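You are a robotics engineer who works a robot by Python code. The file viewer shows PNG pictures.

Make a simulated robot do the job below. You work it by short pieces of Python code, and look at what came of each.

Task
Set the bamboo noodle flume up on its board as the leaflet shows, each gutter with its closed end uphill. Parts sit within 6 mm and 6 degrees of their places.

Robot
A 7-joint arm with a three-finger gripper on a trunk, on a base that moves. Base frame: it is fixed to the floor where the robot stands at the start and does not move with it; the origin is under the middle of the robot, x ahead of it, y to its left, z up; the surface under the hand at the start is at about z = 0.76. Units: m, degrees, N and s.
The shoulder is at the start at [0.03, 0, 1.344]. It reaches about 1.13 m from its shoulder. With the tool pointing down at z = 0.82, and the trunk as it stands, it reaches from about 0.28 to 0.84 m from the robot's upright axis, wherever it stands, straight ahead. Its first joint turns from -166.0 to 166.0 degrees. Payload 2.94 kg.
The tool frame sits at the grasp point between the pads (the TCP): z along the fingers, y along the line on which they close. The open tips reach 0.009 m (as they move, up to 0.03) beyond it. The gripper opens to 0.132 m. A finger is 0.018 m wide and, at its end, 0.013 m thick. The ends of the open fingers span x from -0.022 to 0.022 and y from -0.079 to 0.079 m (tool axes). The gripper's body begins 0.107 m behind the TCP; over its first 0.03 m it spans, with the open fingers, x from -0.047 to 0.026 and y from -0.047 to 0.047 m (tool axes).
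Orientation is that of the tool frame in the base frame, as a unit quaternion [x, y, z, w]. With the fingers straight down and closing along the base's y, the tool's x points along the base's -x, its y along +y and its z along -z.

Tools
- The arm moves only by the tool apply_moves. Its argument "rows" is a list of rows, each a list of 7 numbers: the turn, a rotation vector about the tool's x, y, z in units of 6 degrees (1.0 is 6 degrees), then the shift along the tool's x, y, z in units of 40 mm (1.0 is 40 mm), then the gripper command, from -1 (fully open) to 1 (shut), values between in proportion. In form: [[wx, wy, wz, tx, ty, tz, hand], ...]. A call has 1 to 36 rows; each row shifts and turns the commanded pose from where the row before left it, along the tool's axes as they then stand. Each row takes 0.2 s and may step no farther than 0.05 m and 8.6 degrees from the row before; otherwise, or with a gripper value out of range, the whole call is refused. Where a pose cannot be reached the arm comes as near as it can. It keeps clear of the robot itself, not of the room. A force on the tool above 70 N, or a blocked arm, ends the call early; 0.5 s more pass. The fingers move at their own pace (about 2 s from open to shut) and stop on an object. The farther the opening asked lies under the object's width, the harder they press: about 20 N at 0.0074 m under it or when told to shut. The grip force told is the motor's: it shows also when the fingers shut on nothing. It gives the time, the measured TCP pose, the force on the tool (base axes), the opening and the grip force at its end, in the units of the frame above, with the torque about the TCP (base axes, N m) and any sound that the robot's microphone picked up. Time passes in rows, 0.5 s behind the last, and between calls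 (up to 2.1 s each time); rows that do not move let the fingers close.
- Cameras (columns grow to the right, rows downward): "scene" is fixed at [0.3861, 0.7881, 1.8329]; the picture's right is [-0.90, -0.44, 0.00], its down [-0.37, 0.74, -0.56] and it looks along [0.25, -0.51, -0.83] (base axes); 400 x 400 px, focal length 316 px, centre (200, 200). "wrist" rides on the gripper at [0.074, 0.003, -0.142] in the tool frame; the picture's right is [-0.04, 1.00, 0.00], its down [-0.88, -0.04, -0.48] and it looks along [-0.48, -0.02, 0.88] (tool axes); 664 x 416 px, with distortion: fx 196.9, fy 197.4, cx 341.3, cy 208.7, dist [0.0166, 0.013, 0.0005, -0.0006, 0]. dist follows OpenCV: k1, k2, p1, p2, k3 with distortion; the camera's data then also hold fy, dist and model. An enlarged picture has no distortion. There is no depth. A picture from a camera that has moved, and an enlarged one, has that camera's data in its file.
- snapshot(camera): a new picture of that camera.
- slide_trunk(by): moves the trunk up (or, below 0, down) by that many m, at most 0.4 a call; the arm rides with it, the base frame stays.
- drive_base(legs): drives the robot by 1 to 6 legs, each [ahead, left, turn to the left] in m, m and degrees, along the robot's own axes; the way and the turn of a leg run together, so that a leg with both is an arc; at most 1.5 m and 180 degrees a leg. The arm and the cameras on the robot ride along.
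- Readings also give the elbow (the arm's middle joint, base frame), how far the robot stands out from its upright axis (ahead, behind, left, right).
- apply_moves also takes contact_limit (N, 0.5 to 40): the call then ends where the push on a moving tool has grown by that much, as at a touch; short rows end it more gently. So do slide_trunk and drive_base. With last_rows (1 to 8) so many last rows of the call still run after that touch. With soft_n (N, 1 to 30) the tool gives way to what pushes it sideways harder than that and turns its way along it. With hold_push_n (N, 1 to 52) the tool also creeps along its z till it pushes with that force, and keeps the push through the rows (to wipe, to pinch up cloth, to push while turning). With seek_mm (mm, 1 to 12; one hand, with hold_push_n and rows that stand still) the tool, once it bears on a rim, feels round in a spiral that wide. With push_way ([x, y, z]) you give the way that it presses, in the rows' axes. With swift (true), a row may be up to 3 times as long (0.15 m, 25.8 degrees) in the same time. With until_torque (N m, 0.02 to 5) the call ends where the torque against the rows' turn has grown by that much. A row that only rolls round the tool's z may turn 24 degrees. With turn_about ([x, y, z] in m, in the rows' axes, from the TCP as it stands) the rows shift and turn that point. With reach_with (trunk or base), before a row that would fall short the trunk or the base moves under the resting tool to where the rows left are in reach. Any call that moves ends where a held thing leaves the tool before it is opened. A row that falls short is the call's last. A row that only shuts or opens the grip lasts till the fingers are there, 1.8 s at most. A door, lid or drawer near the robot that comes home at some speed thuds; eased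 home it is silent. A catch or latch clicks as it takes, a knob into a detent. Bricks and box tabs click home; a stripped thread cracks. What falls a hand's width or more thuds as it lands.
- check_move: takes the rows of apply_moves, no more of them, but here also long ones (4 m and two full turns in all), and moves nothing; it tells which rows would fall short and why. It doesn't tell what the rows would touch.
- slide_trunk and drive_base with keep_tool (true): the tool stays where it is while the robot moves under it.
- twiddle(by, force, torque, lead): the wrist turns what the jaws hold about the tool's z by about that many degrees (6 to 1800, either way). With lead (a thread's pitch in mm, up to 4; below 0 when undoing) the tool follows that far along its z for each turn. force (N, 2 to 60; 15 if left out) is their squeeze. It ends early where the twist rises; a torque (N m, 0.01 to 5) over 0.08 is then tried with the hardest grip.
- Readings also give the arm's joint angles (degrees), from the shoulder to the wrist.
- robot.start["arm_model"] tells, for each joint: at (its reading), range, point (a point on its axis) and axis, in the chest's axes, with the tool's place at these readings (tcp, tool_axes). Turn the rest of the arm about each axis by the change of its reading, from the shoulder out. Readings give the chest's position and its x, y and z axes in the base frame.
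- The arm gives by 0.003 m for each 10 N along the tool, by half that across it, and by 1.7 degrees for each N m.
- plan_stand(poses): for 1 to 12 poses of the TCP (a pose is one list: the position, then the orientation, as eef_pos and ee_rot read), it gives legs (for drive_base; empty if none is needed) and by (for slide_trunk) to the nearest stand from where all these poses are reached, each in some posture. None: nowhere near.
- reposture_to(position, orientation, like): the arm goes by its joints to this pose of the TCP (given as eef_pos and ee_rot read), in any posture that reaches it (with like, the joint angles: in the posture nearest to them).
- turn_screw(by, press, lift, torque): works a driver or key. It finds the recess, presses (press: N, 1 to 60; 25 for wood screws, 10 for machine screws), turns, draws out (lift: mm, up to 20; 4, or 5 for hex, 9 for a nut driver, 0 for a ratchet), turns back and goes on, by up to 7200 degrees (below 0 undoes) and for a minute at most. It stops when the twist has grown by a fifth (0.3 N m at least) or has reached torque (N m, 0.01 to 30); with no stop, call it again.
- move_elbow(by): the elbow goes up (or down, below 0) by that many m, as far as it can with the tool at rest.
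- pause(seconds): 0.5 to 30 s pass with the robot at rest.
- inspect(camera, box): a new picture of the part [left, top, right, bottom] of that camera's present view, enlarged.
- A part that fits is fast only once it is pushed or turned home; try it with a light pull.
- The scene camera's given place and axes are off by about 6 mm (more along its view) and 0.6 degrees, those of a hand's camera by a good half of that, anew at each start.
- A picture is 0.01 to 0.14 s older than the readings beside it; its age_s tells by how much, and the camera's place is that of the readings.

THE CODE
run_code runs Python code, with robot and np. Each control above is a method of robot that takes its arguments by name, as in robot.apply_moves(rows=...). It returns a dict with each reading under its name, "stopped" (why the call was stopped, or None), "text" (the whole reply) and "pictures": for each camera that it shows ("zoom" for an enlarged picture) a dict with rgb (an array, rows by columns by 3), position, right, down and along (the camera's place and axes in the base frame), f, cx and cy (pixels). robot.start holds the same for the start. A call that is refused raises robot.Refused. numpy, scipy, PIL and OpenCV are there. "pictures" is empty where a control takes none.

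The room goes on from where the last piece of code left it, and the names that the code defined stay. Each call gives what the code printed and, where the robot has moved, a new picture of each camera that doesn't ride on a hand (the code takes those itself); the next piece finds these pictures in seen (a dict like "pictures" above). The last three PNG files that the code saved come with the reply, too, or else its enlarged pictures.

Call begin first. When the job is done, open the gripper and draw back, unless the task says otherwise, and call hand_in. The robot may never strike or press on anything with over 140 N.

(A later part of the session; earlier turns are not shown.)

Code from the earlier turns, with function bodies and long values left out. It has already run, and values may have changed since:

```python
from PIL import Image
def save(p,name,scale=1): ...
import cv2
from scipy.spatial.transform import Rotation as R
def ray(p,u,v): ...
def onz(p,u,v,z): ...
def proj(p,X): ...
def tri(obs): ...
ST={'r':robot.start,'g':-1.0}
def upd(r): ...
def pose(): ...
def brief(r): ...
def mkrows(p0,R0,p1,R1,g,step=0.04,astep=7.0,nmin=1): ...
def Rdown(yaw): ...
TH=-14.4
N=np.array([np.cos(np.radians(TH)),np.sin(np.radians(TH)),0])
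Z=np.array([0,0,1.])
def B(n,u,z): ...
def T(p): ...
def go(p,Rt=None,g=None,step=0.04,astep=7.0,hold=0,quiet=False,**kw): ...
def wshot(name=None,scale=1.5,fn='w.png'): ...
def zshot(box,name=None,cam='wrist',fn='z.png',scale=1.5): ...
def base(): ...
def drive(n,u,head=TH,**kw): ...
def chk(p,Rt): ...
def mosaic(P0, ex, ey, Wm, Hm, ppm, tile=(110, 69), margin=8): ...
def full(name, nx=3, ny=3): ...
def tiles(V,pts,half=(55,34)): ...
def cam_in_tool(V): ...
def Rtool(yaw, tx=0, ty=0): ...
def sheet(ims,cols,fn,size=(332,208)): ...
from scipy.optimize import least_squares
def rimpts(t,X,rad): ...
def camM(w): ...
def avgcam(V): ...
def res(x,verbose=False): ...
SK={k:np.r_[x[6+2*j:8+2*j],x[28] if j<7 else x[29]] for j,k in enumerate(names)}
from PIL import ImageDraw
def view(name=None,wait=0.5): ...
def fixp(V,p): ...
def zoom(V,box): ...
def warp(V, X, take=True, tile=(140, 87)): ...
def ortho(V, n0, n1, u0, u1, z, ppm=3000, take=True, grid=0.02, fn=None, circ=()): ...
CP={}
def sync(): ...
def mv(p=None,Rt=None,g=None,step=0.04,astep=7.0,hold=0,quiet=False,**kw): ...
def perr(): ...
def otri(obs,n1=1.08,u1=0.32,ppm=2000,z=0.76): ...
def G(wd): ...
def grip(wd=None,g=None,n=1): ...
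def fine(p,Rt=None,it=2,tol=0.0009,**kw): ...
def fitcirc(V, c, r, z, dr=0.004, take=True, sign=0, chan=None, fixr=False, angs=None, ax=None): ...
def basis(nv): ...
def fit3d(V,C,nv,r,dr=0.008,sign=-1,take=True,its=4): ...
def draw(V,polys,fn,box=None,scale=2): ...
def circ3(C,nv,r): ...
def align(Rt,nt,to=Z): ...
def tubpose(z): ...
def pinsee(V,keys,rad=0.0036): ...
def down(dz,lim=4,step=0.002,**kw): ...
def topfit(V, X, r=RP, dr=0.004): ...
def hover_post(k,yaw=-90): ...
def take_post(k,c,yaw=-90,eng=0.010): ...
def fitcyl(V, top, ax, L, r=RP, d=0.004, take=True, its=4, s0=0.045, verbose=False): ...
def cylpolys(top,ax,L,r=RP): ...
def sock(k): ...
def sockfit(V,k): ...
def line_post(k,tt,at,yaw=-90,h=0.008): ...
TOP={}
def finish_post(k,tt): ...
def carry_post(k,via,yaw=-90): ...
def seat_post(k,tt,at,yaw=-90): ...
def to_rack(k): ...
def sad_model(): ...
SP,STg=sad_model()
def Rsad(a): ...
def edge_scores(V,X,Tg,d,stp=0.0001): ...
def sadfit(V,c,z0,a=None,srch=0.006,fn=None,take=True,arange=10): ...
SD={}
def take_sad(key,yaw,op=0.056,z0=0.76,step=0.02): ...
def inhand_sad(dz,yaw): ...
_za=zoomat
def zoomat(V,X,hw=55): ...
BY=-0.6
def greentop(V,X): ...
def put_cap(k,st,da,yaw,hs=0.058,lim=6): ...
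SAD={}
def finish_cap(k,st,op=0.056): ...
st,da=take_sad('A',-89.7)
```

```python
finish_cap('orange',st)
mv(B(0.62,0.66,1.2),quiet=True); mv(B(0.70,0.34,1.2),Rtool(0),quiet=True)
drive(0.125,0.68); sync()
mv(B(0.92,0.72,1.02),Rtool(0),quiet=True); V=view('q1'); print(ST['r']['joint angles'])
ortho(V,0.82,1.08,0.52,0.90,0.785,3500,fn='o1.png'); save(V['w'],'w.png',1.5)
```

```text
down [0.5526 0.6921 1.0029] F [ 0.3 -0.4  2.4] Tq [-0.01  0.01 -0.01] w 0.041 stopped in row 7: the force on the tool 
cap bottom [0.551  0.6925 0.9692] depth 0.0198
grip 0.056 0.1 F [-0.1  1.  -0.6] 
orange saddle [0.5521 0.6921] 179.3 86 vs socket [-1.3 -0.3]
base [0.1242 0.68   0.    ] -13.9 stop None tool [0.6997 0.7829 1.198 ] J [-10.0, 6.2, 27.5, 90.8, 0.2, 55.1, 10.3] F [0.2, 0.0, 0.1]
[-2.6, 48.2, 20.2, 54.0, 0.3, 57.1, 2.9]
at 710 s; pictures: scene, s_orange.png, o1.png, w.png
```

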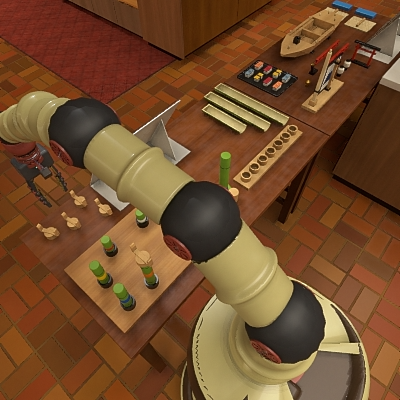

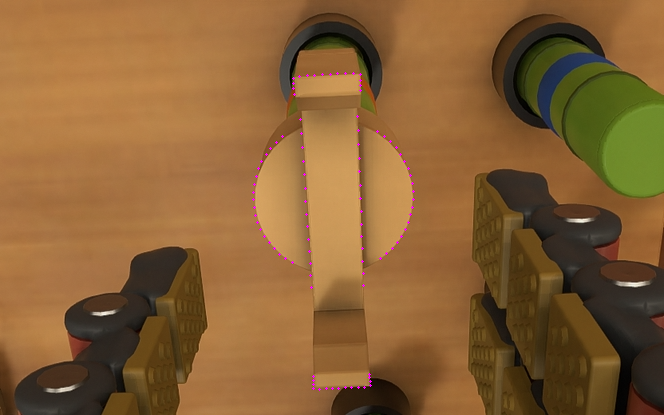

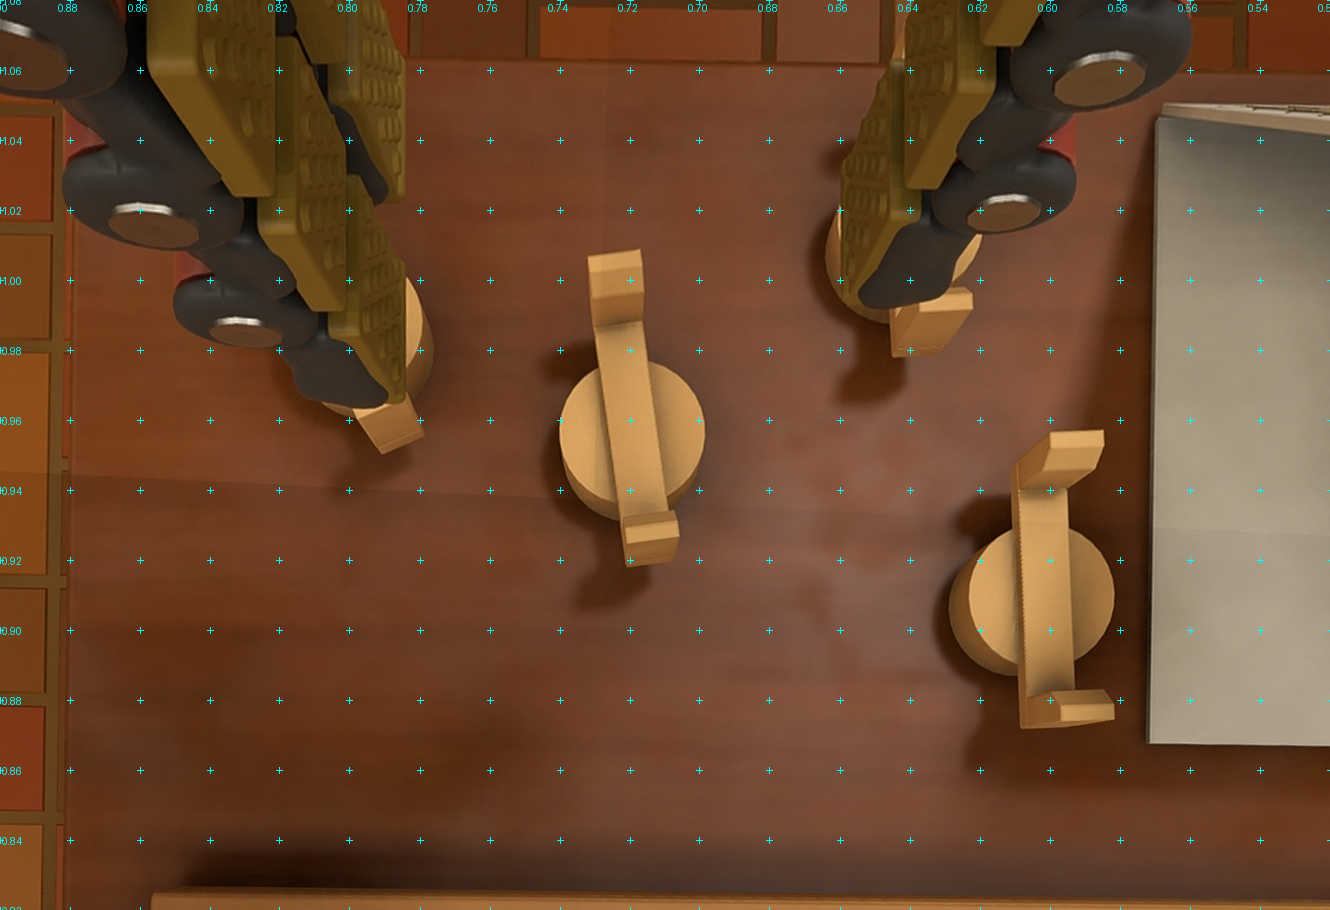

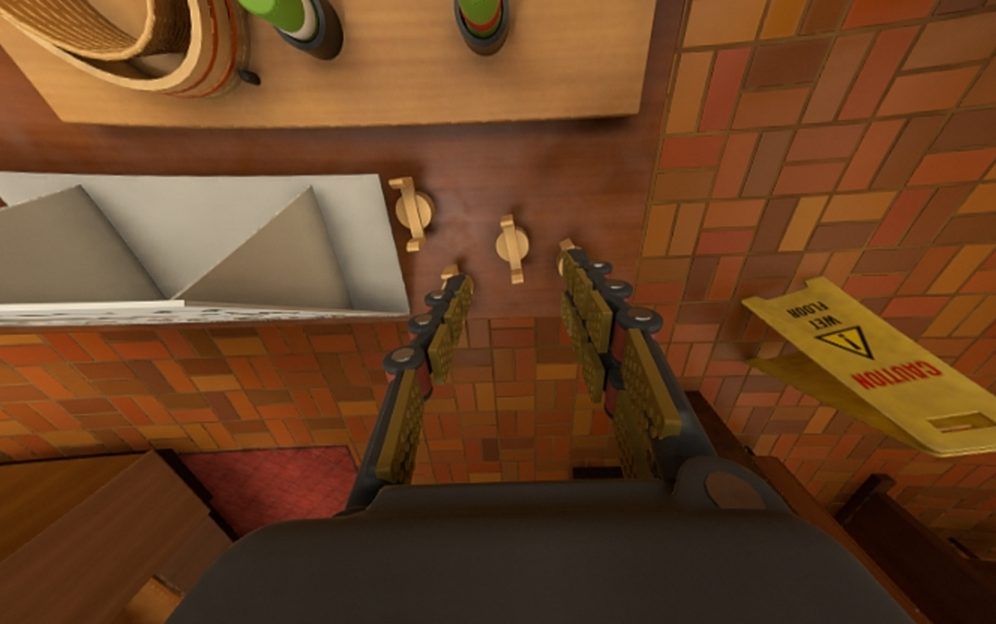

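```python
mv(B(0.80,0.72,1.14),Rtool(0),quiet=True)
drive(0.152,0.68); r=upd(robot.slide_trunk(by=-0.07)); print(r['stopped'],r['chest position'],r['stands out']); sync()
mv(B(0.90,0.72,1.0),Rtool(0),g=-1,quiet=True); V=view('q2')
ims=[]
for k,c in dict(C=(0.910,0.6025),D=(0.9565,0.719),E=(1.01,0.642),F=(0.985,0.80)).items():
    SD[k]=sadfit(V,c,0.76,srch=0.008); print(k,SD[k]); ims.append(ST['sim'])
sheet(ims,2,'s.png',(664,415))
for k in 'EF': print(chk(B(*SD[k][0],0.794),Rtool(SD[k][1])))
print(chk(B(0.902,0.6025,0.799),Rtool(5,0,-20)))
```

```text
base [0.153  0.6768 0.    ] -13.9 stop None tool [0.8309 0.723  1.1374] J [-3.3, 21.8, 26.1, 76.8, 0.3, 54.9, 3.6] F [-0.3, 0.1, 0.2]
None [0.3238, 0.6198, 1.2144] [0.728, 0.3, 0.276, 0.273]
C (array([0.9095, 0.6027]), np.float64(2.352248842675512), 95)
D (array([0.956 , 0.7201]), np.float64(8.048403924167289), 98)
E (array([1.0163, 0.6405]), np.float64(3.146693002550798), 88)
F (array([0.9872, 0.801 ]), np.float64(23.684927031070504), 99)
every row is in reach
every row is in reach
every row is in reach
at 718 s; pictures: scene, s.png
```

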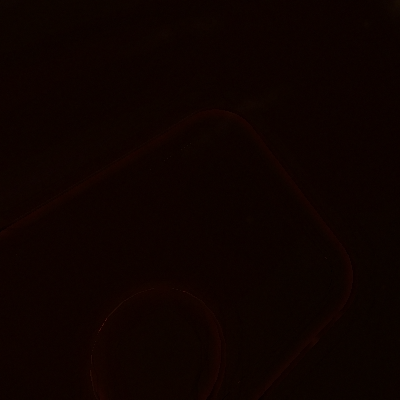

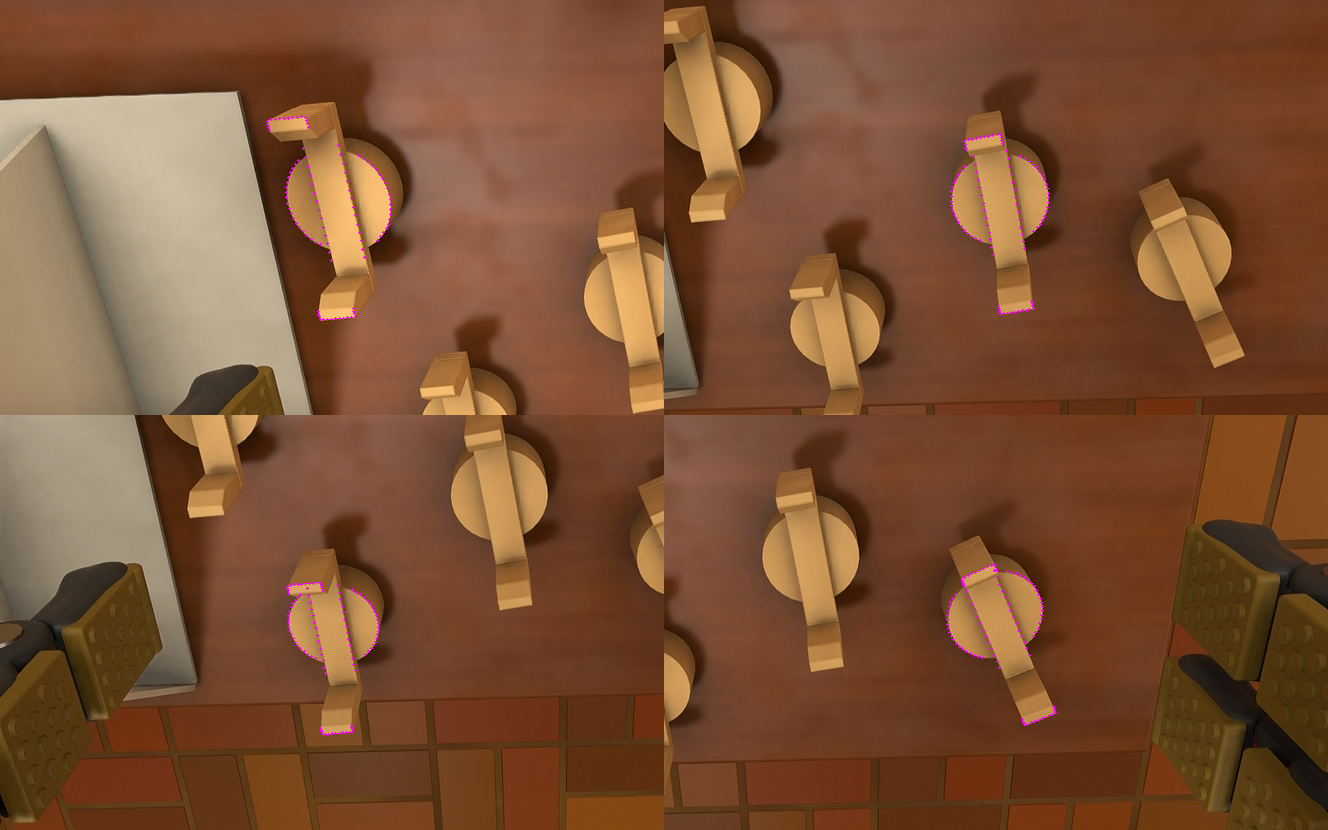

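```python
mv(B(0.80,0.80,1.10),Rtool(0),quiet=True)
r=upd(robot.slide_trunk(by=0.07)); print(r['stopped'],r['chest position'],r['contact_force'])
a=robot.snapshot(camera='scene')['pictures']['scene']['rgb']
drive(0.152,0.56)
b=robot.snapshot(camera='scene')['pictures']['scene']['rgb']
r=upd(robot.slide_trunk(by=-0.07,contact_limit=10)); print(r['stopped'],r['chest position'],r['contact_force']); sync()
Image.fromarray(np.hstack([a,b])).save('d.png')
for k in 'EF': print(chk(B(*SD[k][0],0.794),Rtool(SD[k][1])))
```

```text
None [0.3244, 0.6212, 1.2826] [-0.3, -0.1, 1.1]
base [0.1556 0.5643 0.    ] -14.0 stop None tool [0.7976 0.6835 1.1702] J [-10.5, 17.2, 26.0, 79.8, 0.1, 56.7, 10.9] F [1.1, -0.4, 0.8]
None [0.294, 0.5089, 1.2161] [-0.1, -0.6, 0.3]
every row is in reach
every row is in reach
at 728 s; pictures: scene, d.png
```

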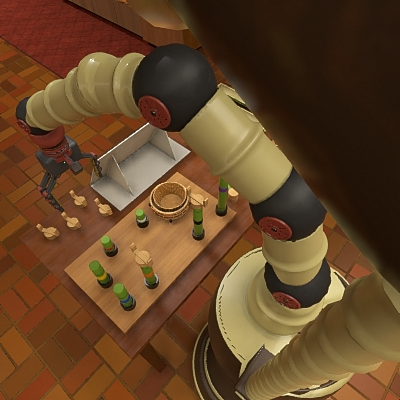

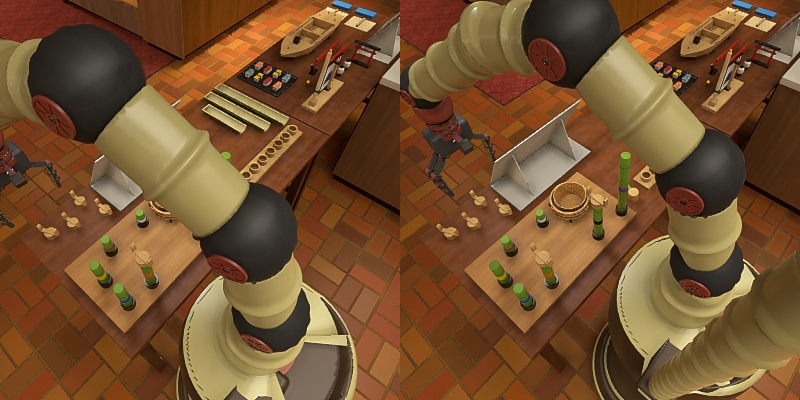

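```python
r=upd(robot.slide_trunk(by=0.03)); sync()
for k in 'EF': print(chk(B(*SD[k][0],0.794),Rtool(SD[k][1])))
def sadfit6(V,b,Rs,fn='h.png',prior=(0.002,0.04)):
    b=np.array(b,float);b0=b.copy();R0=Rs
    zoomat(V,b+Rs.apply([0,0,0.04]),90); t=V['tiles'][-1]
    for d in(0.002,0.0013,0.001):
        X=b+Rs.apply(SP);M,ss,sc=edge_scores(V,X,Rs.apply(STg),d);k=sc.argmax(1);ok=(k>0)&(k<len(ss)-1)&(sc.max(1)>0.006)
        dR=(Rs*R0.inv()).as_rotvec()
        f=lambda x:np.r_[((((x[:3]+np.cross(x[3:],X-b))*M).sum(1)-ss[k])/0.0002)[ok],(b-b0+x[:3])[2]/0.0003,(dR+x[3:])[:2]/prior[1]]
        s=least_squares(f,np.zeros(6),loss='cauchy',f_scale=1.5,x_scale=[1e-3]*3+[1e-2]*3);b=b+s.x[:3];Rs=R.from_rotvec(s.x[3:])*Rs
    im=Image.fromarray(t['rgb']);dr=ImageDraw.Draw(im)
    for q in proj(t,b+Rs.apply(SP)): dr.ellipse([q[0]-1.5,q[1]-1.5,q[0]+.5,q[1]+.5],fill=(255,0,255))
    im.save(fn); return b,Rs,int((np.abs(s.fun)<2).sum())
c,a,_=SD['C']; PIT=-20
RtC=Rtool(a+4,0,PIT); offC=-R.from_euler('z',TH+a+4,degrees=True).apply([0.008,0,0])
mv(B(0.86,0.69,1.02),RtC,g=G(0.056),step=0.02,quiet=True)
mv(B(0.875,0.62,0.92),RtC,step=0.012,contact_limit=5,quiet=True)
V=fine(B(*c,0.862)+offC-0.012*N,RtC,step=0.008,it=1)
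c2,a2,n=sadfit(V,c,0.76,a,fn='o.png'); print(c2,a2,n); save(V['w'],'w.png',1.5)
zshot([60,110,170,220],cam='scene',fn='z.png',scale=2)
```

```text
every row is in reach
every row is in reach
fine [0.8894 0.6022 0.8623] err [-0.1  0.5  0.3] [-0.07  0.17  0.12] F [ 0.1 -0.5 -0.2] w 0.0563 J [ -2  35  40  73   6  12 -10]
[0.9075 0.6014] 2.2799996244339487 85
at 740 s; pictures: scene, o.png, w.png, z.png
```

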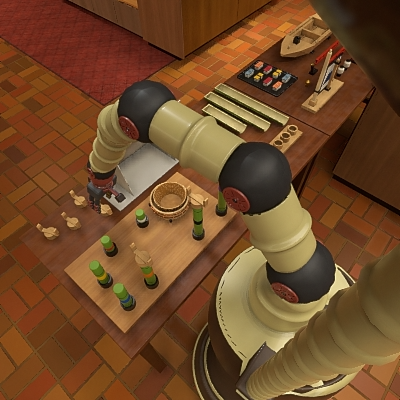

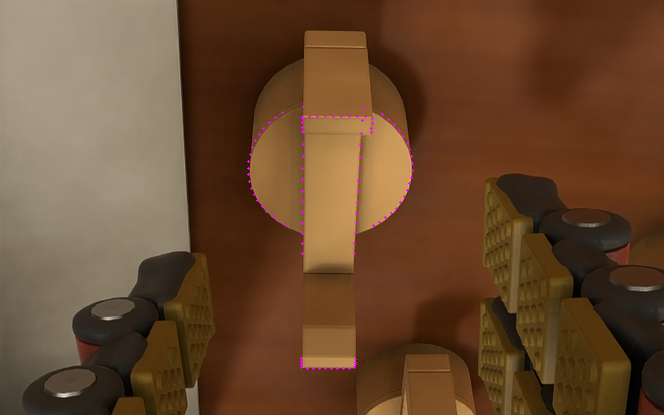

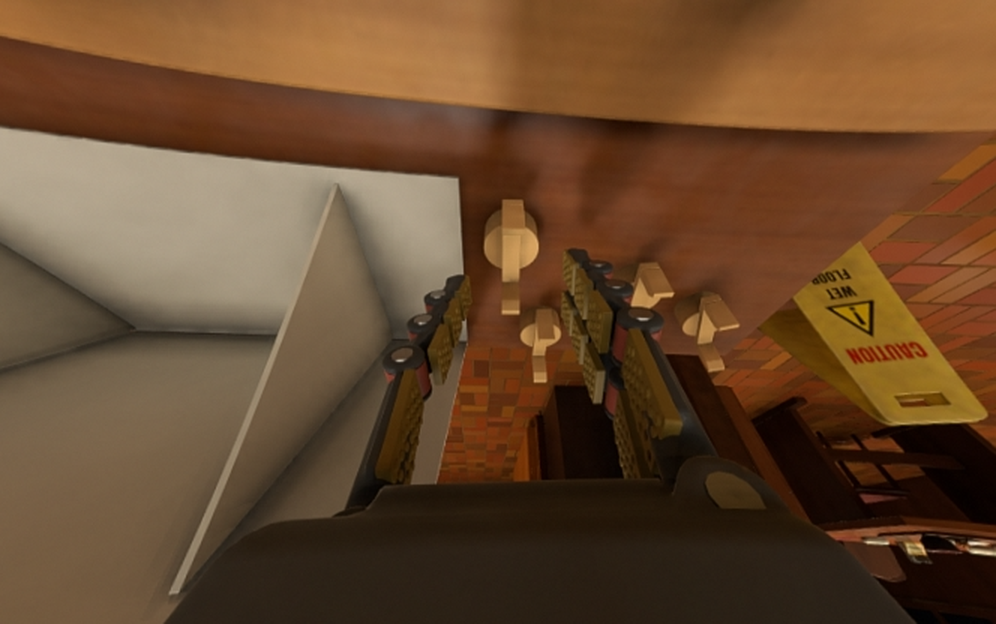

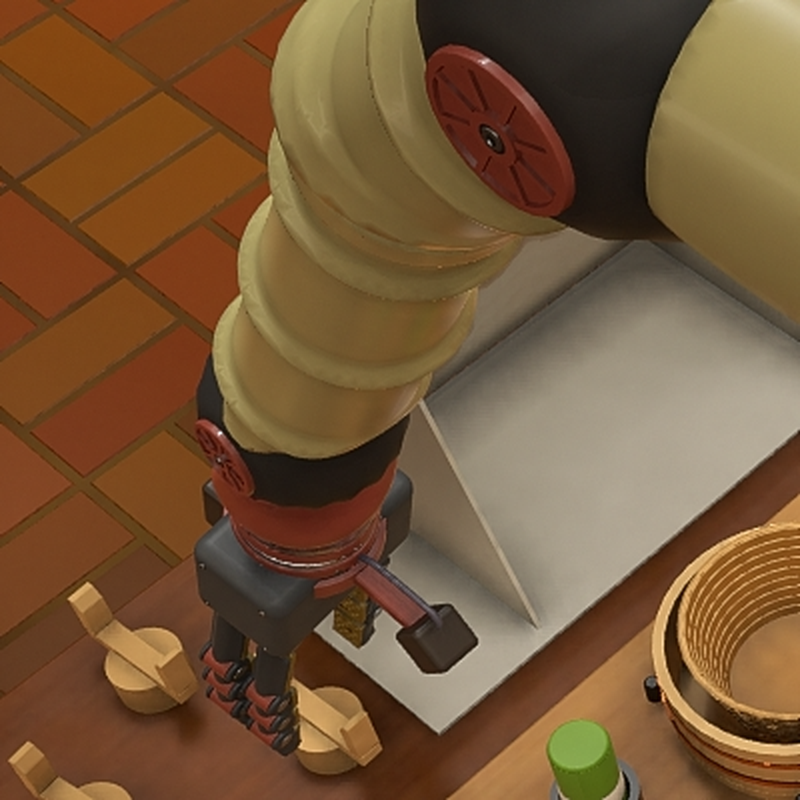

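```python
CP['p'],CP['R']=V['pt'],V['Rt']
r=mv(B(*c2,0.815)+offC,RtC,step=0.004,contact_limit=4,quiet=True); assert not r['stopped']
V=view(); c3,a3,n=sadfit(V,c2,0.76,a2,srch=0.003,arange=3); print(c3,a3,n,T(V['pt']))
assert n>45 and np.linalg.norm(c3-c2)<0.004
CP['p'],CP['R']=V['pt'],V['Rt']
r=mv(B(*c3,0.799)+offC,RtC,step=0.002,contact_limit=4,quiet=True); assert not r['stopped']
V=view(); st=V['Rt'].inv().apply(B(*c3,0.76)-V['pt']); Rs=V['Rt'].inv()*Rsad(a3)
r=grip(g=1,n=3); assert 0.036<r['grip_width']<0.045
mv(CP['p']+[0,0,0.02],step=0.004,contact_limit=6,quiet=True)
mv(B(0.87,0.625,0.90),step=0.01,quiet=True)
V=view(); b,Rw,n=sadfit6(V,V['pt']+V['Rt'].apply(st),V['Rt']*Rs); print(n,V['gw'],'tilt',T(Rw.apply(Z)))
st2=V['Rt'].inv().apply(b-V['pt']);Rs2=V['Rt'].inv()*Rw; print(st*1000,st2*1000,np.degrees((Rs2*Rs.inv()).as_rotvec()))
```

```text
[0.9095 0.6018] 2.1943213741921657 74 [0.9021 0.6013 0.8144]
grip 0.0418 19.3 F [ 0.2  0.4 -0.7] 
97 0.0418 tilt [-0.014  -0.0046  0.9999]
[ 5.6519  0.3222 39.5827] [ 4.6193  0.1926 41.9924] [-0.4061 -1.0156  0.1826]
at 752 s; pictures: scene, h.png
```

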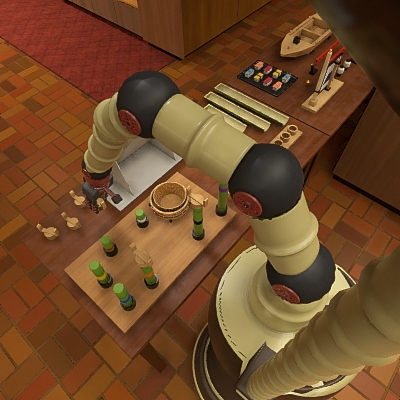

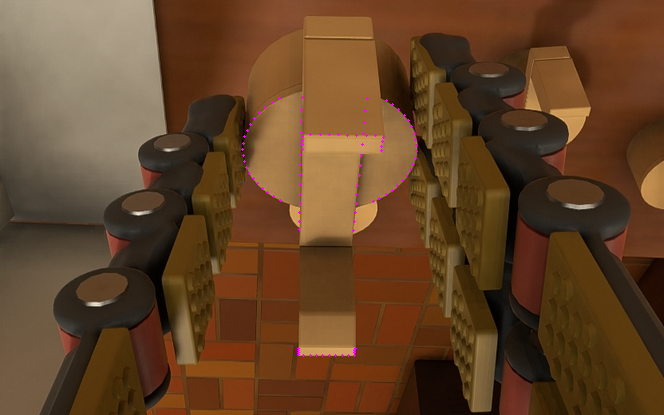

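```python
def put_cap6(k,st,Rs,a,look,lim=6):
    Rt=Rsad(a)*Rs.inv(); X=T(TOP[k]); X[:2]=(X[:2]+T(SK[k])[:2])/2
    V=fine(B(*X)+[0,0,0.016]-Rt.apply(st)+look,Rt,step=0.015,it=0)
    c,rf,n=greentop(V,X); print(k,'top',c,round(rf,4),n,'vs socket',np.round((c-T(SK[k])[:2])*1000,1)); assert n>40 and np.linalg.norm(c-X[:2])<0.005
    CP['p'],CP['R']=V['pt'],V['Rt']
    V=fine(B(*c,X[2]+0.006)-Rt.apply(st),Rt,step=0.012,it=2)
    V,t=down(0.034,lim=lim,step=0.0015); dep=X[2]-(V['pt']+V['Rt'].apply(st))[2]; print('cap depth',round(dep,4))
    draw(V,[],'w.png',box=[250,110,440,270],scale=1)
    return dep
st=(st+st2)/2; Rs=R.concatenate([Rs,Rs2]).mean()
mv(B(0.82,0.61,0.93),step=0.012,quiet=True)
dep=put_cap6('white',st,Rs,BY,0.04*N)
```

```text
fine [0.7774 0.5479 0.916 ] err [-0.6 -1.   1.1] [-0.05 -0.15  0.16] F [ 0.2 -0.9 -0.1] w 0.0418 J [  3  14  50  89  17   8 -23]
white top [0.7473 0.5496] 0.0159 70 vs socket [0.4 0.4]
fine [0.7374 0.5495 0.9053] err [-1.   0.7  0.4] [ 0.06 -0.29 -0.24] F [0.2 0.8 0.5] w 0.0418 J [  3   7  60  89  24   5 -30]
down [0.7379 0.5494 0.8783] F [ 0.3 -0.9  0.9] Tq [-0.03 -0.09  0.01] w 0.0415 stopped in row 22: the force on the tool
cap depth 0.0206
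at 765 s; pictures: scene, w.png
```

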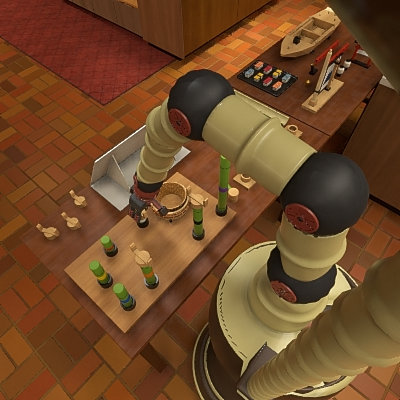

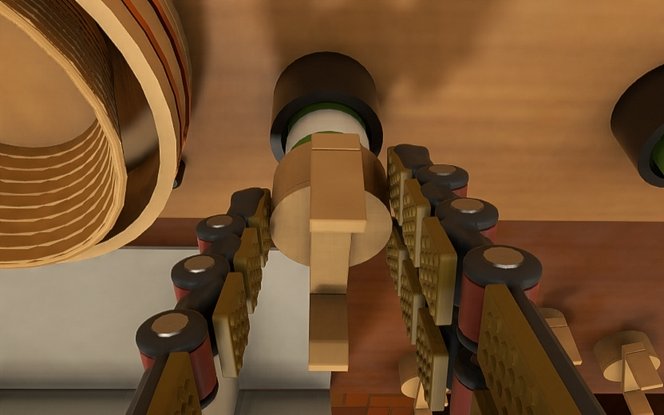

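```python
finish_cap('white',st)
mv(B(0.78,0.64,1.0),Rtool(0),step=0.02,quiet=True)
mv(B(0.94,0.72,0.96),Rtool(8),step=0.03,quiet=True)
st,da=take_sad('D',8.0)
mv(B(0.90,0.71,0.95),Rtool(0),step=0.02,quiet=True)
dep=put_cap('red',st,da,BY)
```

```text
down [0.7392 0.5496 0.8776] F [-0.  -0.6  0.4] Tq [-0.01 -0.    0.02] w 0.0415 stopped in row 7: the force on the tool 
cap bottom [0.7481 0.5504 0.8375] depth 0.0213
grip 0.0561 0.0 F [ 0.1  0.3 -0.8] 
white saddle [0.7472 0.5499] 179.7 91 vs socket [0.3 0.6]
fine [0.9561 0.7187 0.8597] err [ 0.2 -1.4 -0.3] [0.13 0.07 0.13] F [0.3 0.1 0.2] w 0.0561 J [-11  62  17  47   0  53   3]
D seen [0.9558 0.7192] 7.9 98 moved [-0.1 -0.9]
rel [-0.7 -0.4] 7.9 76 z 0.8082
grip 0.0407 19.6 F [ 0.  -0.5 -0.1] 
in hand [ 1.8  0.3 34.5] yaw -0.17 65 w 0.0407
fine [0.8093 0.7044 0.9248] err [1.7 0.8 1.2] [-0.29 -0.18  0.25] F [-0.6  0.5 -0.7] w 0.0407 J [-12  33  31  77   0  39  13]
red top [0.747  0.7045] 0.0152 71 vs socket [-1.6  1.1]
fine [0.7491 0.7037 0.9167] err [ 0.3 -0.5  1.2] [-0.03  0.07  0.21] F [ 0.6  0.1 -0.6] w 0.0407 J [-13  27  35  85   0  33  14]
down [0.7491 0.7038 0.8919] F [-0.6 -0.6  2. ] Tq [-0.05 -0.01  0.01] w 0.0407 stopped in row 20: the force on the tool
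cap depth 0.0177
at 801 s; pictures: scene, s_white.png, h.png, w.png
```

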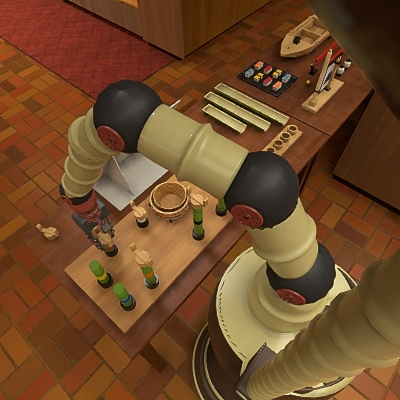

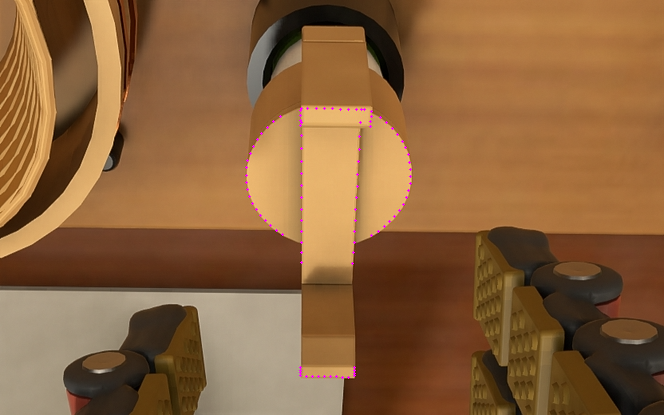

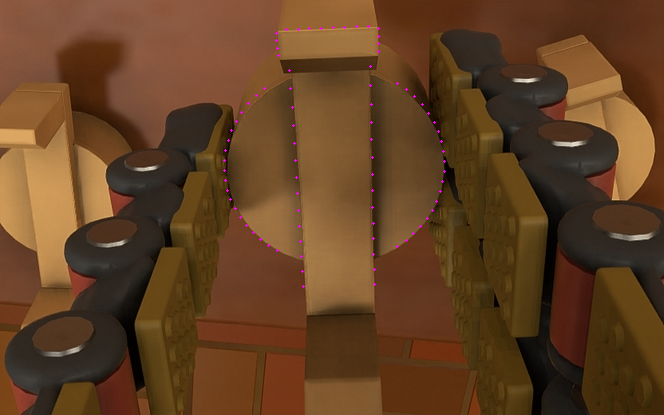

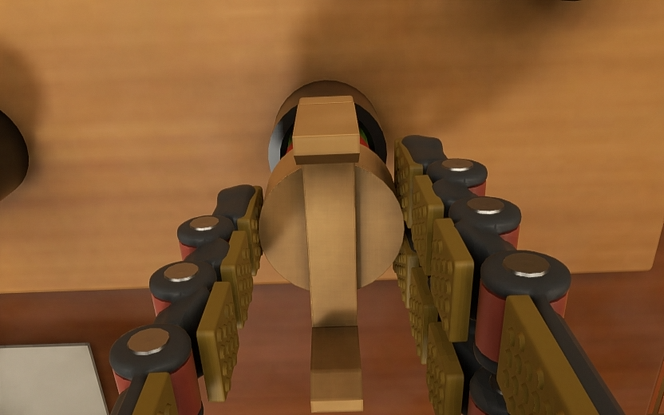

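```python
finish_cap('red',st)
mv(B(0.80,0.72,1.02),Rtool(0),step=0.02,quiet=True)
mv(B(0.97,0.80,0.96),Rtool(23.7),step=0.03,quiet=True)
st,da=take_sad('F',23.7)
mv(B(0.90,0.80,1.03),Rtool(-20),step=0.02,quiet=True)
mv(B(0.74,0.77,1.03),Rtool(-90),step=0.02,quiet=True)
dep=put_cap('yellow',st,da,-90+BY,hs=0.05)
```

```text
down [0.7477 0.7041 0.8917] F [ 1.9 -1.4  2.6] Tq [-0.03 -0.08  0.05] w 0.0407 stopped in row 7: the force on the tool 
cap bottom [0.746  0.7044 0.8572] depth 0.0178
grip 0.0559 0.1 F [ 1.   0.5 -0.2] 
red saddle [0.7477 0.7044] 179.0 93 vs socket [-0.9  0.9]
fine [0.9845 0.8022 0.8615] err [-2.7  1.2  1.5] [-0.17  0.23 -0.12] F [-0.   0.1  0. ] w 0.0559 J [-16  75   9  33   0  63  -7]
F seen [0.9876 0.8012] 23.7 95 moved [0.4 0.2]
rel [0.9 1.4] 23.7 80 z 0.8095
grip 0.041 19.2 F [ 0.6 -0.3  2.2] 
in hand [ 3.8  0.2 34. ] yaw 0.13 55 w 0.041
fine [0.6699 0.7379 0.9722] err [-4.1  0.1 -3.4] [-0.08 -0.18 -0.14] F [0.8 0.6 0.2] w 0.041 J [-19  14  37  97   0  32 111]
yellow top [0.6747 0.7909] 0.0159 85 vs socket [-0.1  0.4]
fine [0.6725 0.787  0.9669] err [-2.  -0.2 -0.7] [ 0.25 -0.03  0.36] F [-0.2  0.4 -0.6] w 0.041 J [-24  17  36  94   0  33 114]
down [0.673  0.7867 0.9443] F [-0.2  0.3 -0.6] Tq [ 0.04 -0.03 -0.02] w 0.041 stopped in row 19: the force on the tool
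cap depth 0.0173
at 842 s; pictures: scene, s_red.png, h.png, w.png
```

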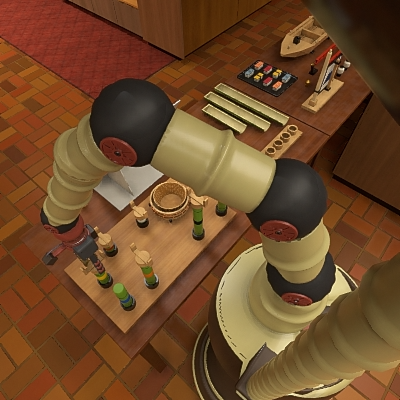

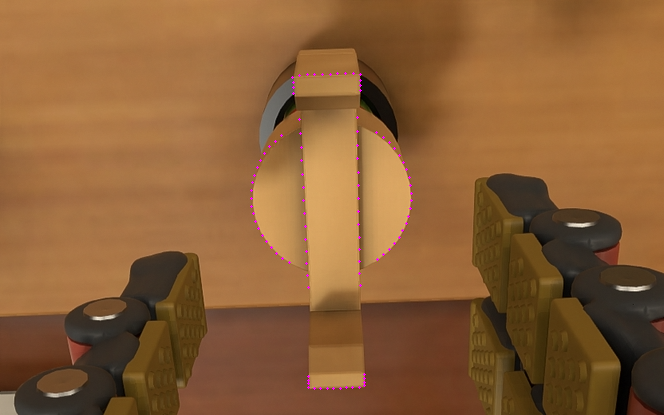

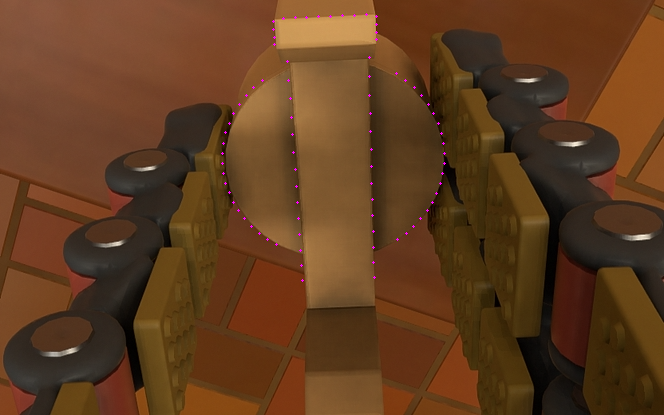

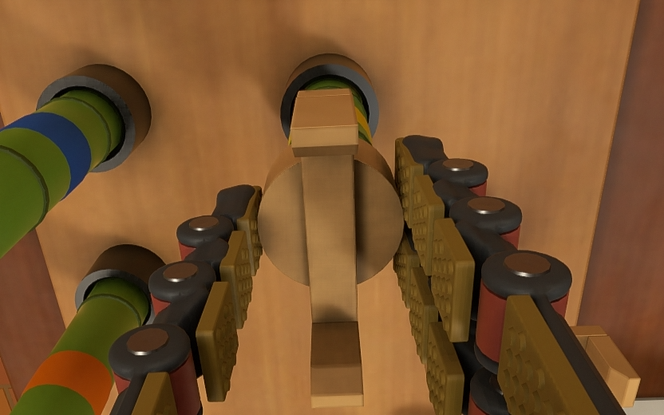

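```python
finish_cap('yellow',st)
mv(B(0.76,0.78,1.06),Rtool(-60),step=0.02,quiet=True)
mv(B(0.95,0.70,1.0),Rtool(3),step=0.03,quiet=True)
mv(B(1.0,0.66,0.92),Rtool(3),step=0.02,quiet=True)
st,da=take_sad('E',3.1,step=0.01)
mv(B(0.98,0.72,0.95),Rtool(0),step=0.02,quiet=True)
mv(B(0.85,0.80,1.08),Rtool(-40),step=0.02,quiet=True)
mv(B(0.62,0.80,1.08),Rtool(-90),step=0.025,quiet=True)
print(T(TOP['blue']))
```

```text
down [0.6738 0.7874 0.9447] F [ 1.  -0.2  1.7] Tq [ 0.02 -0.04 -0.03] w 0.041 stopped in row 6: the force on the tool 
cap bottom [0.6741 0.7913 0.9108] depth 0.0169
grip 0.0558 0.1 F [ 0.   0.3 -0.2] 
yellow saddle [0.6746 0.7919] 89.6 69 vs socket [-0.2  1.3]
fine [1.0162 0.6402 0.8603] err [-0.1 -0.4  0.3] [-0.12 -0.28  0.07] F [ 0.2  0.6 -0.5] w 0.0558 J [-5 74 10 33  0 62  2]
E seen [1.0164 0.6395] 3.0 93 moved [ 0.  -1.1]
rel [-0.2  0.1] 2.9 70 z 0.8098
grip 0.0412 19.7 F [ 0.3  0.4 -0.6] 
in hand [-1.2  0.3 34.8] yaw -0.32 66 w 0.0412
[0.5599 0.7938 0.9436]
at 876 s; pictures: scene, s_yellow.png, h.png
```

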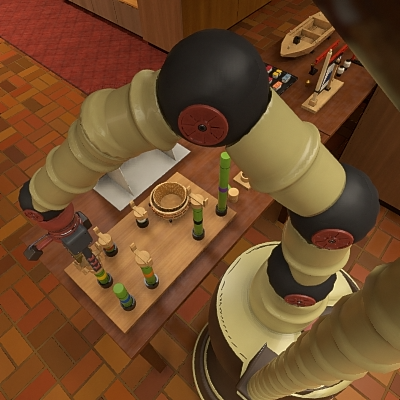

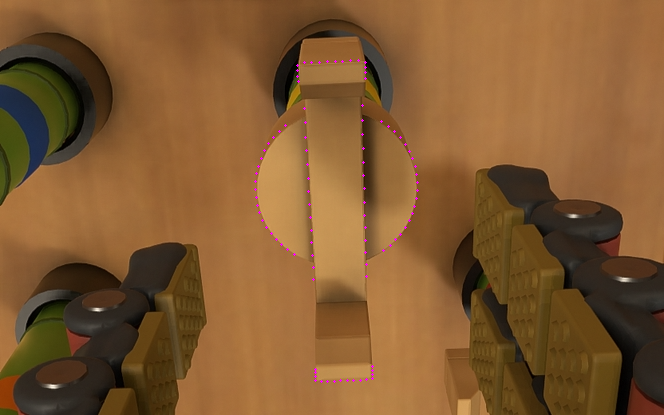

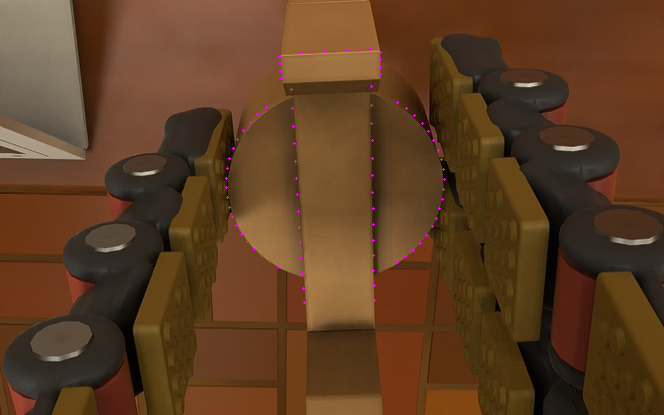

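```python
k='blue'; Rt=Rtool(-90+BY-da); X=T(TOP[k])
V=fine(B(0.56,0.755,1.09),Rt,step=0.02,it=0)
c,rf,n=greentop(V,X); print(k,'top',c,round(rf,4),n,'vs socket',np.round((c-T(SK[k])[:2])*1000,1)); assert n>40 and np.linalg.norm(c-X[:2])<0.005
CP['p'],CP['R']=V['pt'],V['Rt']
mv(B(*c,1.055)-Rt.apply(st),Rt,step=0.015,quiet=True)
V=fine(B(*c,X[2]+0.006)-Rt.apply(st),Rt,step=0.012,it=2)
V,t=down(0.034,lim=6,step=0.0015); dep=X[2]-(V['pt']+V['Rt'].apply(st))[2]; print('cap depth',round(dep,4))
assert dep>0.016
finish_cap('blue',st)
```

```text
fine [0.5586 0.7566 1.09  ] err [-1.4  1.6  0. ] [-0.18  0.06 -0.19] F [0.  0.  0.5] w 0.0412 J [-26  -6  33 112   0  41 118]
blue top [0.5597 0.7933] 0.0157 71 vs socket [-0.7  1.4]
fine [0.5594 0.794  0.9838] err [-0.  -0.5 -0.6] [-0.08 -0.21 -0.16] F [-0.3 -0.9 -0.4] w 0.0412 J [-31   4  40 107   0  28 122]
down [0.5601 0.7951 0.9561] F [0.1 0.2 1.5] Tq [ 0.02  0.04 -0.01] w 0.0412 stopped in row 22: the force on the tool
cap depth 0.0223
down [0.56   0.7954 0.9562] F [0.9 0.2 0.4] Tq [-0.01 -0.    0.02] w 0.0412 stopped in row 7: the force on the tool 
cap bottom [0.5604 0.7942 0.9213] depth 0.0223
grip 0.0563 0.0 F [-0.6 -0.7 -0.1] 
blue saddle [0.5596 0.7944] 89.6 92 vs socket [-0.9  2.5]
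at 897 s; pictures: scene, s_blue.png
```

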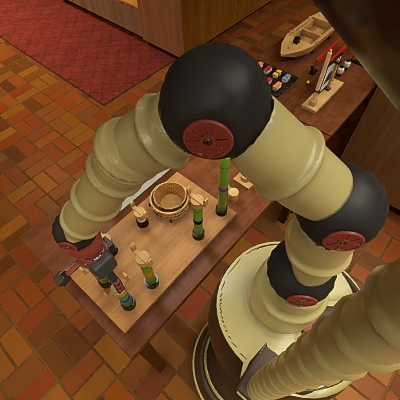

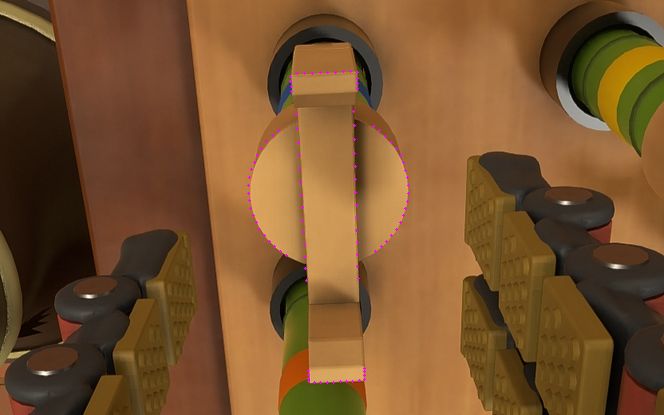

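```python
mv(B(0.58,0.79,1.13),Rtool(-90),g=-1,step=0.03,quiet=True)
RAYS={k:[] for k in SAD}; ims=[]
for (n_,u_,z_,yw,keys) in [(0.64,0.78,1.13,-90,['blue','yellow','red','orange','white']),(0.66,0.66,1.13,0,['blue','yellow','red','orange','white','black']),(0.70,0.56,1.14,70,['blue','yellow','red','orange','white','black']),(0.70,0.62,1.14,140,['blue','yellow','red','orange','white','black']),(0.56,0.55,1.17,0,['yellow','red','orange','white','black'])]:
    mv(B(n_,u_,z_),Rtool(yw),step=0.03,quiet=True); V=view()
    for k in keys:
        c,a,z0=SAD[k]; uv=proj(V['w'],B(*c,z0+0.03))[0]
        if not(30<uv[0]<634 and 25<uv[1]<300): continue
        zoomat(V,B(*c,z0+0.035),55); c2,a2,n=sadfit(V,c,z0,a,srch=0.004,take=False,arange=4)
        if n>=65: RAYS[k].append((V['o'],B(*c2,z0+0.035),a2,n))
for k in SAD:
    A=np.zeros((3,3));b=np.zeros(3)
    for o,P,a,n in RAYS[k]: d=(P-o)/np.linalg.norm(P-o);M=np.eye(3)-np.outer(d,d);A+=M;b+=M@o
    if len(RAYS[k])<2: print(k,'few'); continue
    X=np.linalg.solve(A,b)-[0,0,0.035]; e=[round(1000*np.linalg.norm(np.cross(X+[0,0,0.035]-o,(P-o)/np.linalg.norm(P-o))),1) for o,P,a,n in RAYS[k]]
    print(k,T(X),'prev z',round(SAD[k][2],4),'vs socket',np.round(T(X-SK[k])[:2]*1000,1),[round(r[2],1) for r in RAYS[k]],e)
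    SAD[k+'_']=X
    if False: pass
```

```text
black [0.5503 0.4536 0.9896] prev z 0.9933 vs socket [-0.6 -0.2] [np.float64(0.1), np.float64(0.2)] [np.float64(0.2), np.float64(0.2)]
Traceback (most recent call last):
  File "code60", line 11, in <module>
    for k in SAD:
             ^^^
RuntimeError: dictionary changed size during iteration
at 914 s; pictures: scene, 1524_zoom.png, 1525_zoom.png, 1526_zoom.png
```

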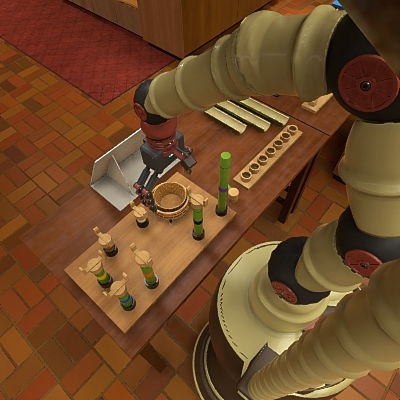

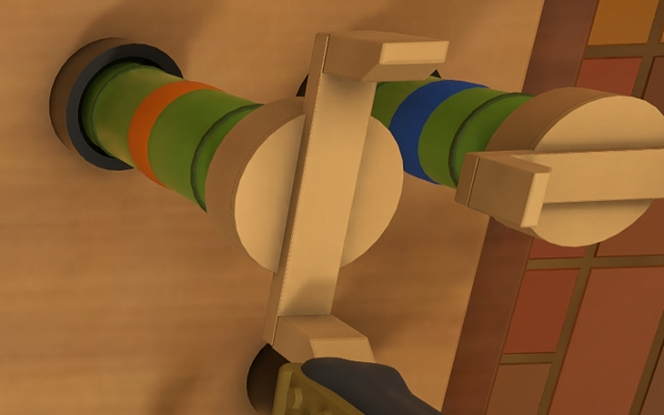

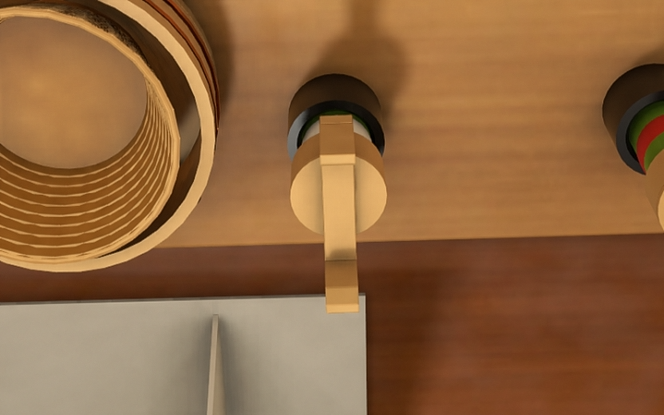

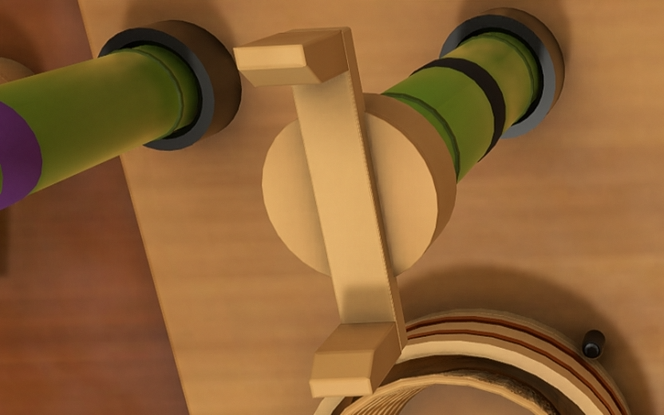

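```python
SAD.pop('black_',None); SX={}
for k in RAYS:
    A=np.zeros((3,3));b=np.zeros(3)
    for o,P,a,n in RAYS[k]: d=(P-o)/np.linalg.norm(P-o);M=np.eye(3)-np.outer(d,d);A+=M;b+=M@o
    if len(RAYS[k])<2: print(k,'few',[(T(r[1]),r[2]) for r in RAYS[k]]); continue
    X=np.linalg.solve(A,b)-[0,0,0.035]; e=[round(float(1000*np.linalg.norm(np.cross(X+[0,0,0.035]-o,(P-o)/np.linalg.norm(P-o)))),1) for o,P,a,n in RAYS[k]]
    print(k,T(X),'prev z',round(SAD[k][2],4),'vs socket',np.round(T(X-SK[k])[:2]*1000,1),[round(float(r[2]),1) for r in RAYS[k]],e); SX[k]=X
# plan view of the leaflet -> board coordinates, by the sockets and pins that show in it
src=np.array([(207,393),(538,387),(1121,379),(1364,669),(1154,852),(779,858),(323,680),(602,676),(324,956),(602,952)],float)
keys=['purple','black','orange','yellow','red','white','p3','p4','p1','p2']
dst=np.array([T(SK[k])[:2] for k in keys])
Hm_,_=cv2.findHomography(src,dst,0)
def pl(x,y): return cv2.perspectiveTransform(np.array([[[x,y]]],float),Hm_)[0,0]
print('resid',np.round(np.array([pl(*s) for s in src])-dst,4)*1000)
for nm,q in dict(L_closed=[(320,324),(320,459)],L_open=[(1339,309),(1339,444)],S_closed=[(1298,269),(1431,267)],S_open=[(1297,838),(1433,836)],M_closed=[(1468,778),(1468,913)],M_open=[(575,794),(575,929)],
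   L_r1=[(507,316),(507,462)],L_r2=[(1160,306),(1160,452)],M_r1=[(1186,777),(1186,925)],M_r2=[(740,785),(740,931)],S_r2=[(1292,708),(1437,706)],S_r1=[(1437,355)],spout=[(424,389)],blue=[(1446,388)]).items(): print(nm,np.mean([pl(*p) for p in q],0),[pl(*p) for p in q])
```

```text
black [0.5503 0.4536 0.9896] prev z 0.9933 vs socket [-0.6 -0.2] [0.1, 0.2] [0.2, 0.2]
orange [0.5522 0.6925 0.9658] prev z 0.9692 vs socket [-1.2  0.1] [179.4, 179.2, 179.4] [0.6, 0.8, 0.6]
white [0.7464 0.5497 0.8372] prev z 0.8375 vs socket [-0.6  0.4] [0.5, 179.6, 179.6, 179.7, 179.7] [0.7, 0.6, 0.5, 0.5, 0.9]
red [0.7484 0.7048 0.8532] prev z 0.8572 vs socket [-0.2  1.4] [179.1, 179.0, 179.1, 179.1, 179.3] [0.6, 0.5, 0.4, 0.3, 1.0]
yellow [0.6747 0.7904 0.9068] prev z 0.9108 vs socket [-0.2 -0.1] [89.5, 89.4, 89.4, 89.5] [0.6, 0.1, 0.4, 0.4]
blue [0.5595 0.7929 0.9186] prev z 0.9213 vs socket [-1.  1.] [89.7, 89.6, 89.7] [0.6, 0.2, 0.5]
resid [[ 0.3  0. ]
 [-0.3 -0.2]
 [-0.1 -0.2]
 [ 0.4  0.2]
 [-0.2 -0.2]
 [-0.5 -0.1]
 [-0.1 -0. ]
 [ 0.2  0.7]
 [-0.1 -0.2]
 [ 0.3  0.1]]
L_closed [0.5502 0.3648] [array([0.5226, 0.3653]), array([0.5778, 0.3643])]
L_open [0.5545 0.782 ] [array([0.5267, 0.7824]), array([0.5823, 0.7816])]
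S_closed [0.5101 0.7931] [array([0.5098, 0.7657]), array([0.5104, 0.8205])]
S_open [0.7446 0.7903] [array([0.7442, 0.7622]), array([0.745 , 0.8184])]
M_closed [0.7493 0.8328] [array([0.7214, 0.8332]), array([0.7772, 0.8325])]
M_open [0.7456 0.4656] [array([0.7178, 0.4661]), array([0.7733, 0.4652])]
L_r1 [0.5511 0.4409] [array([0.5212, 0.4414]), array([0.581 , 0.4405])]
L_r2 [0.5537 0.7083] [array([0.5237, 0.7087]), array([0.5837, 0.7079])]
M_r1 [0.7483 0.7164] [array([0.7178, 0.7168]), array([0.7788, 0.716 ])]
M_r2 [0.746  0.5332] [array([0.716 , 0.5336]), array([0.7761, 0.5327])]
S_r2 [0.6909 0.7908] [array([0.6905, 0.7609]), array([0.6913, 0.8207])]
S_r1 [0.5466 0.8225] [array([0.5466, 0.8225])]
spout [0.5502 0.4071] [array([0.5502, 0.4071])]
blue [0.5603 0.8261] [array([0.5603, 0.8261])]
at 914 s; pictures: none, as the robot has not moved
```

```python
mv(B(0.66,0.50,1.21),Rtool(0),quiet=True)
drive(0.15,0.20); sync()
mv(B(0.85,-0.10,1.08),Rtool(0),quiet=True)
mv(B(0.86,-0.17,1.02),Rtool(0),quiet=True); V=view('g1'); print(ST['r']['joint angles'])
ortho(V,0.60,1.08,-0.34,-0.05,0.7905,3300,fn='o1.png'); save(V['w'],'w.png',1.5)
```

```text
base [0.1432 0.2041 0.    ] -14.1 stop None tool [0.6561 0.1404 1.2088] J [8.5, -3.4, 24.8, 100.2, 0.1, 58.5, -8.2] F [-0.5, -0.1, -0.2]
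[29.0, 49.0, 16.2, 52.3, 0.0, 62.4, -28.6]
at 923 s; pictures: scene, o1.png, w.png
```

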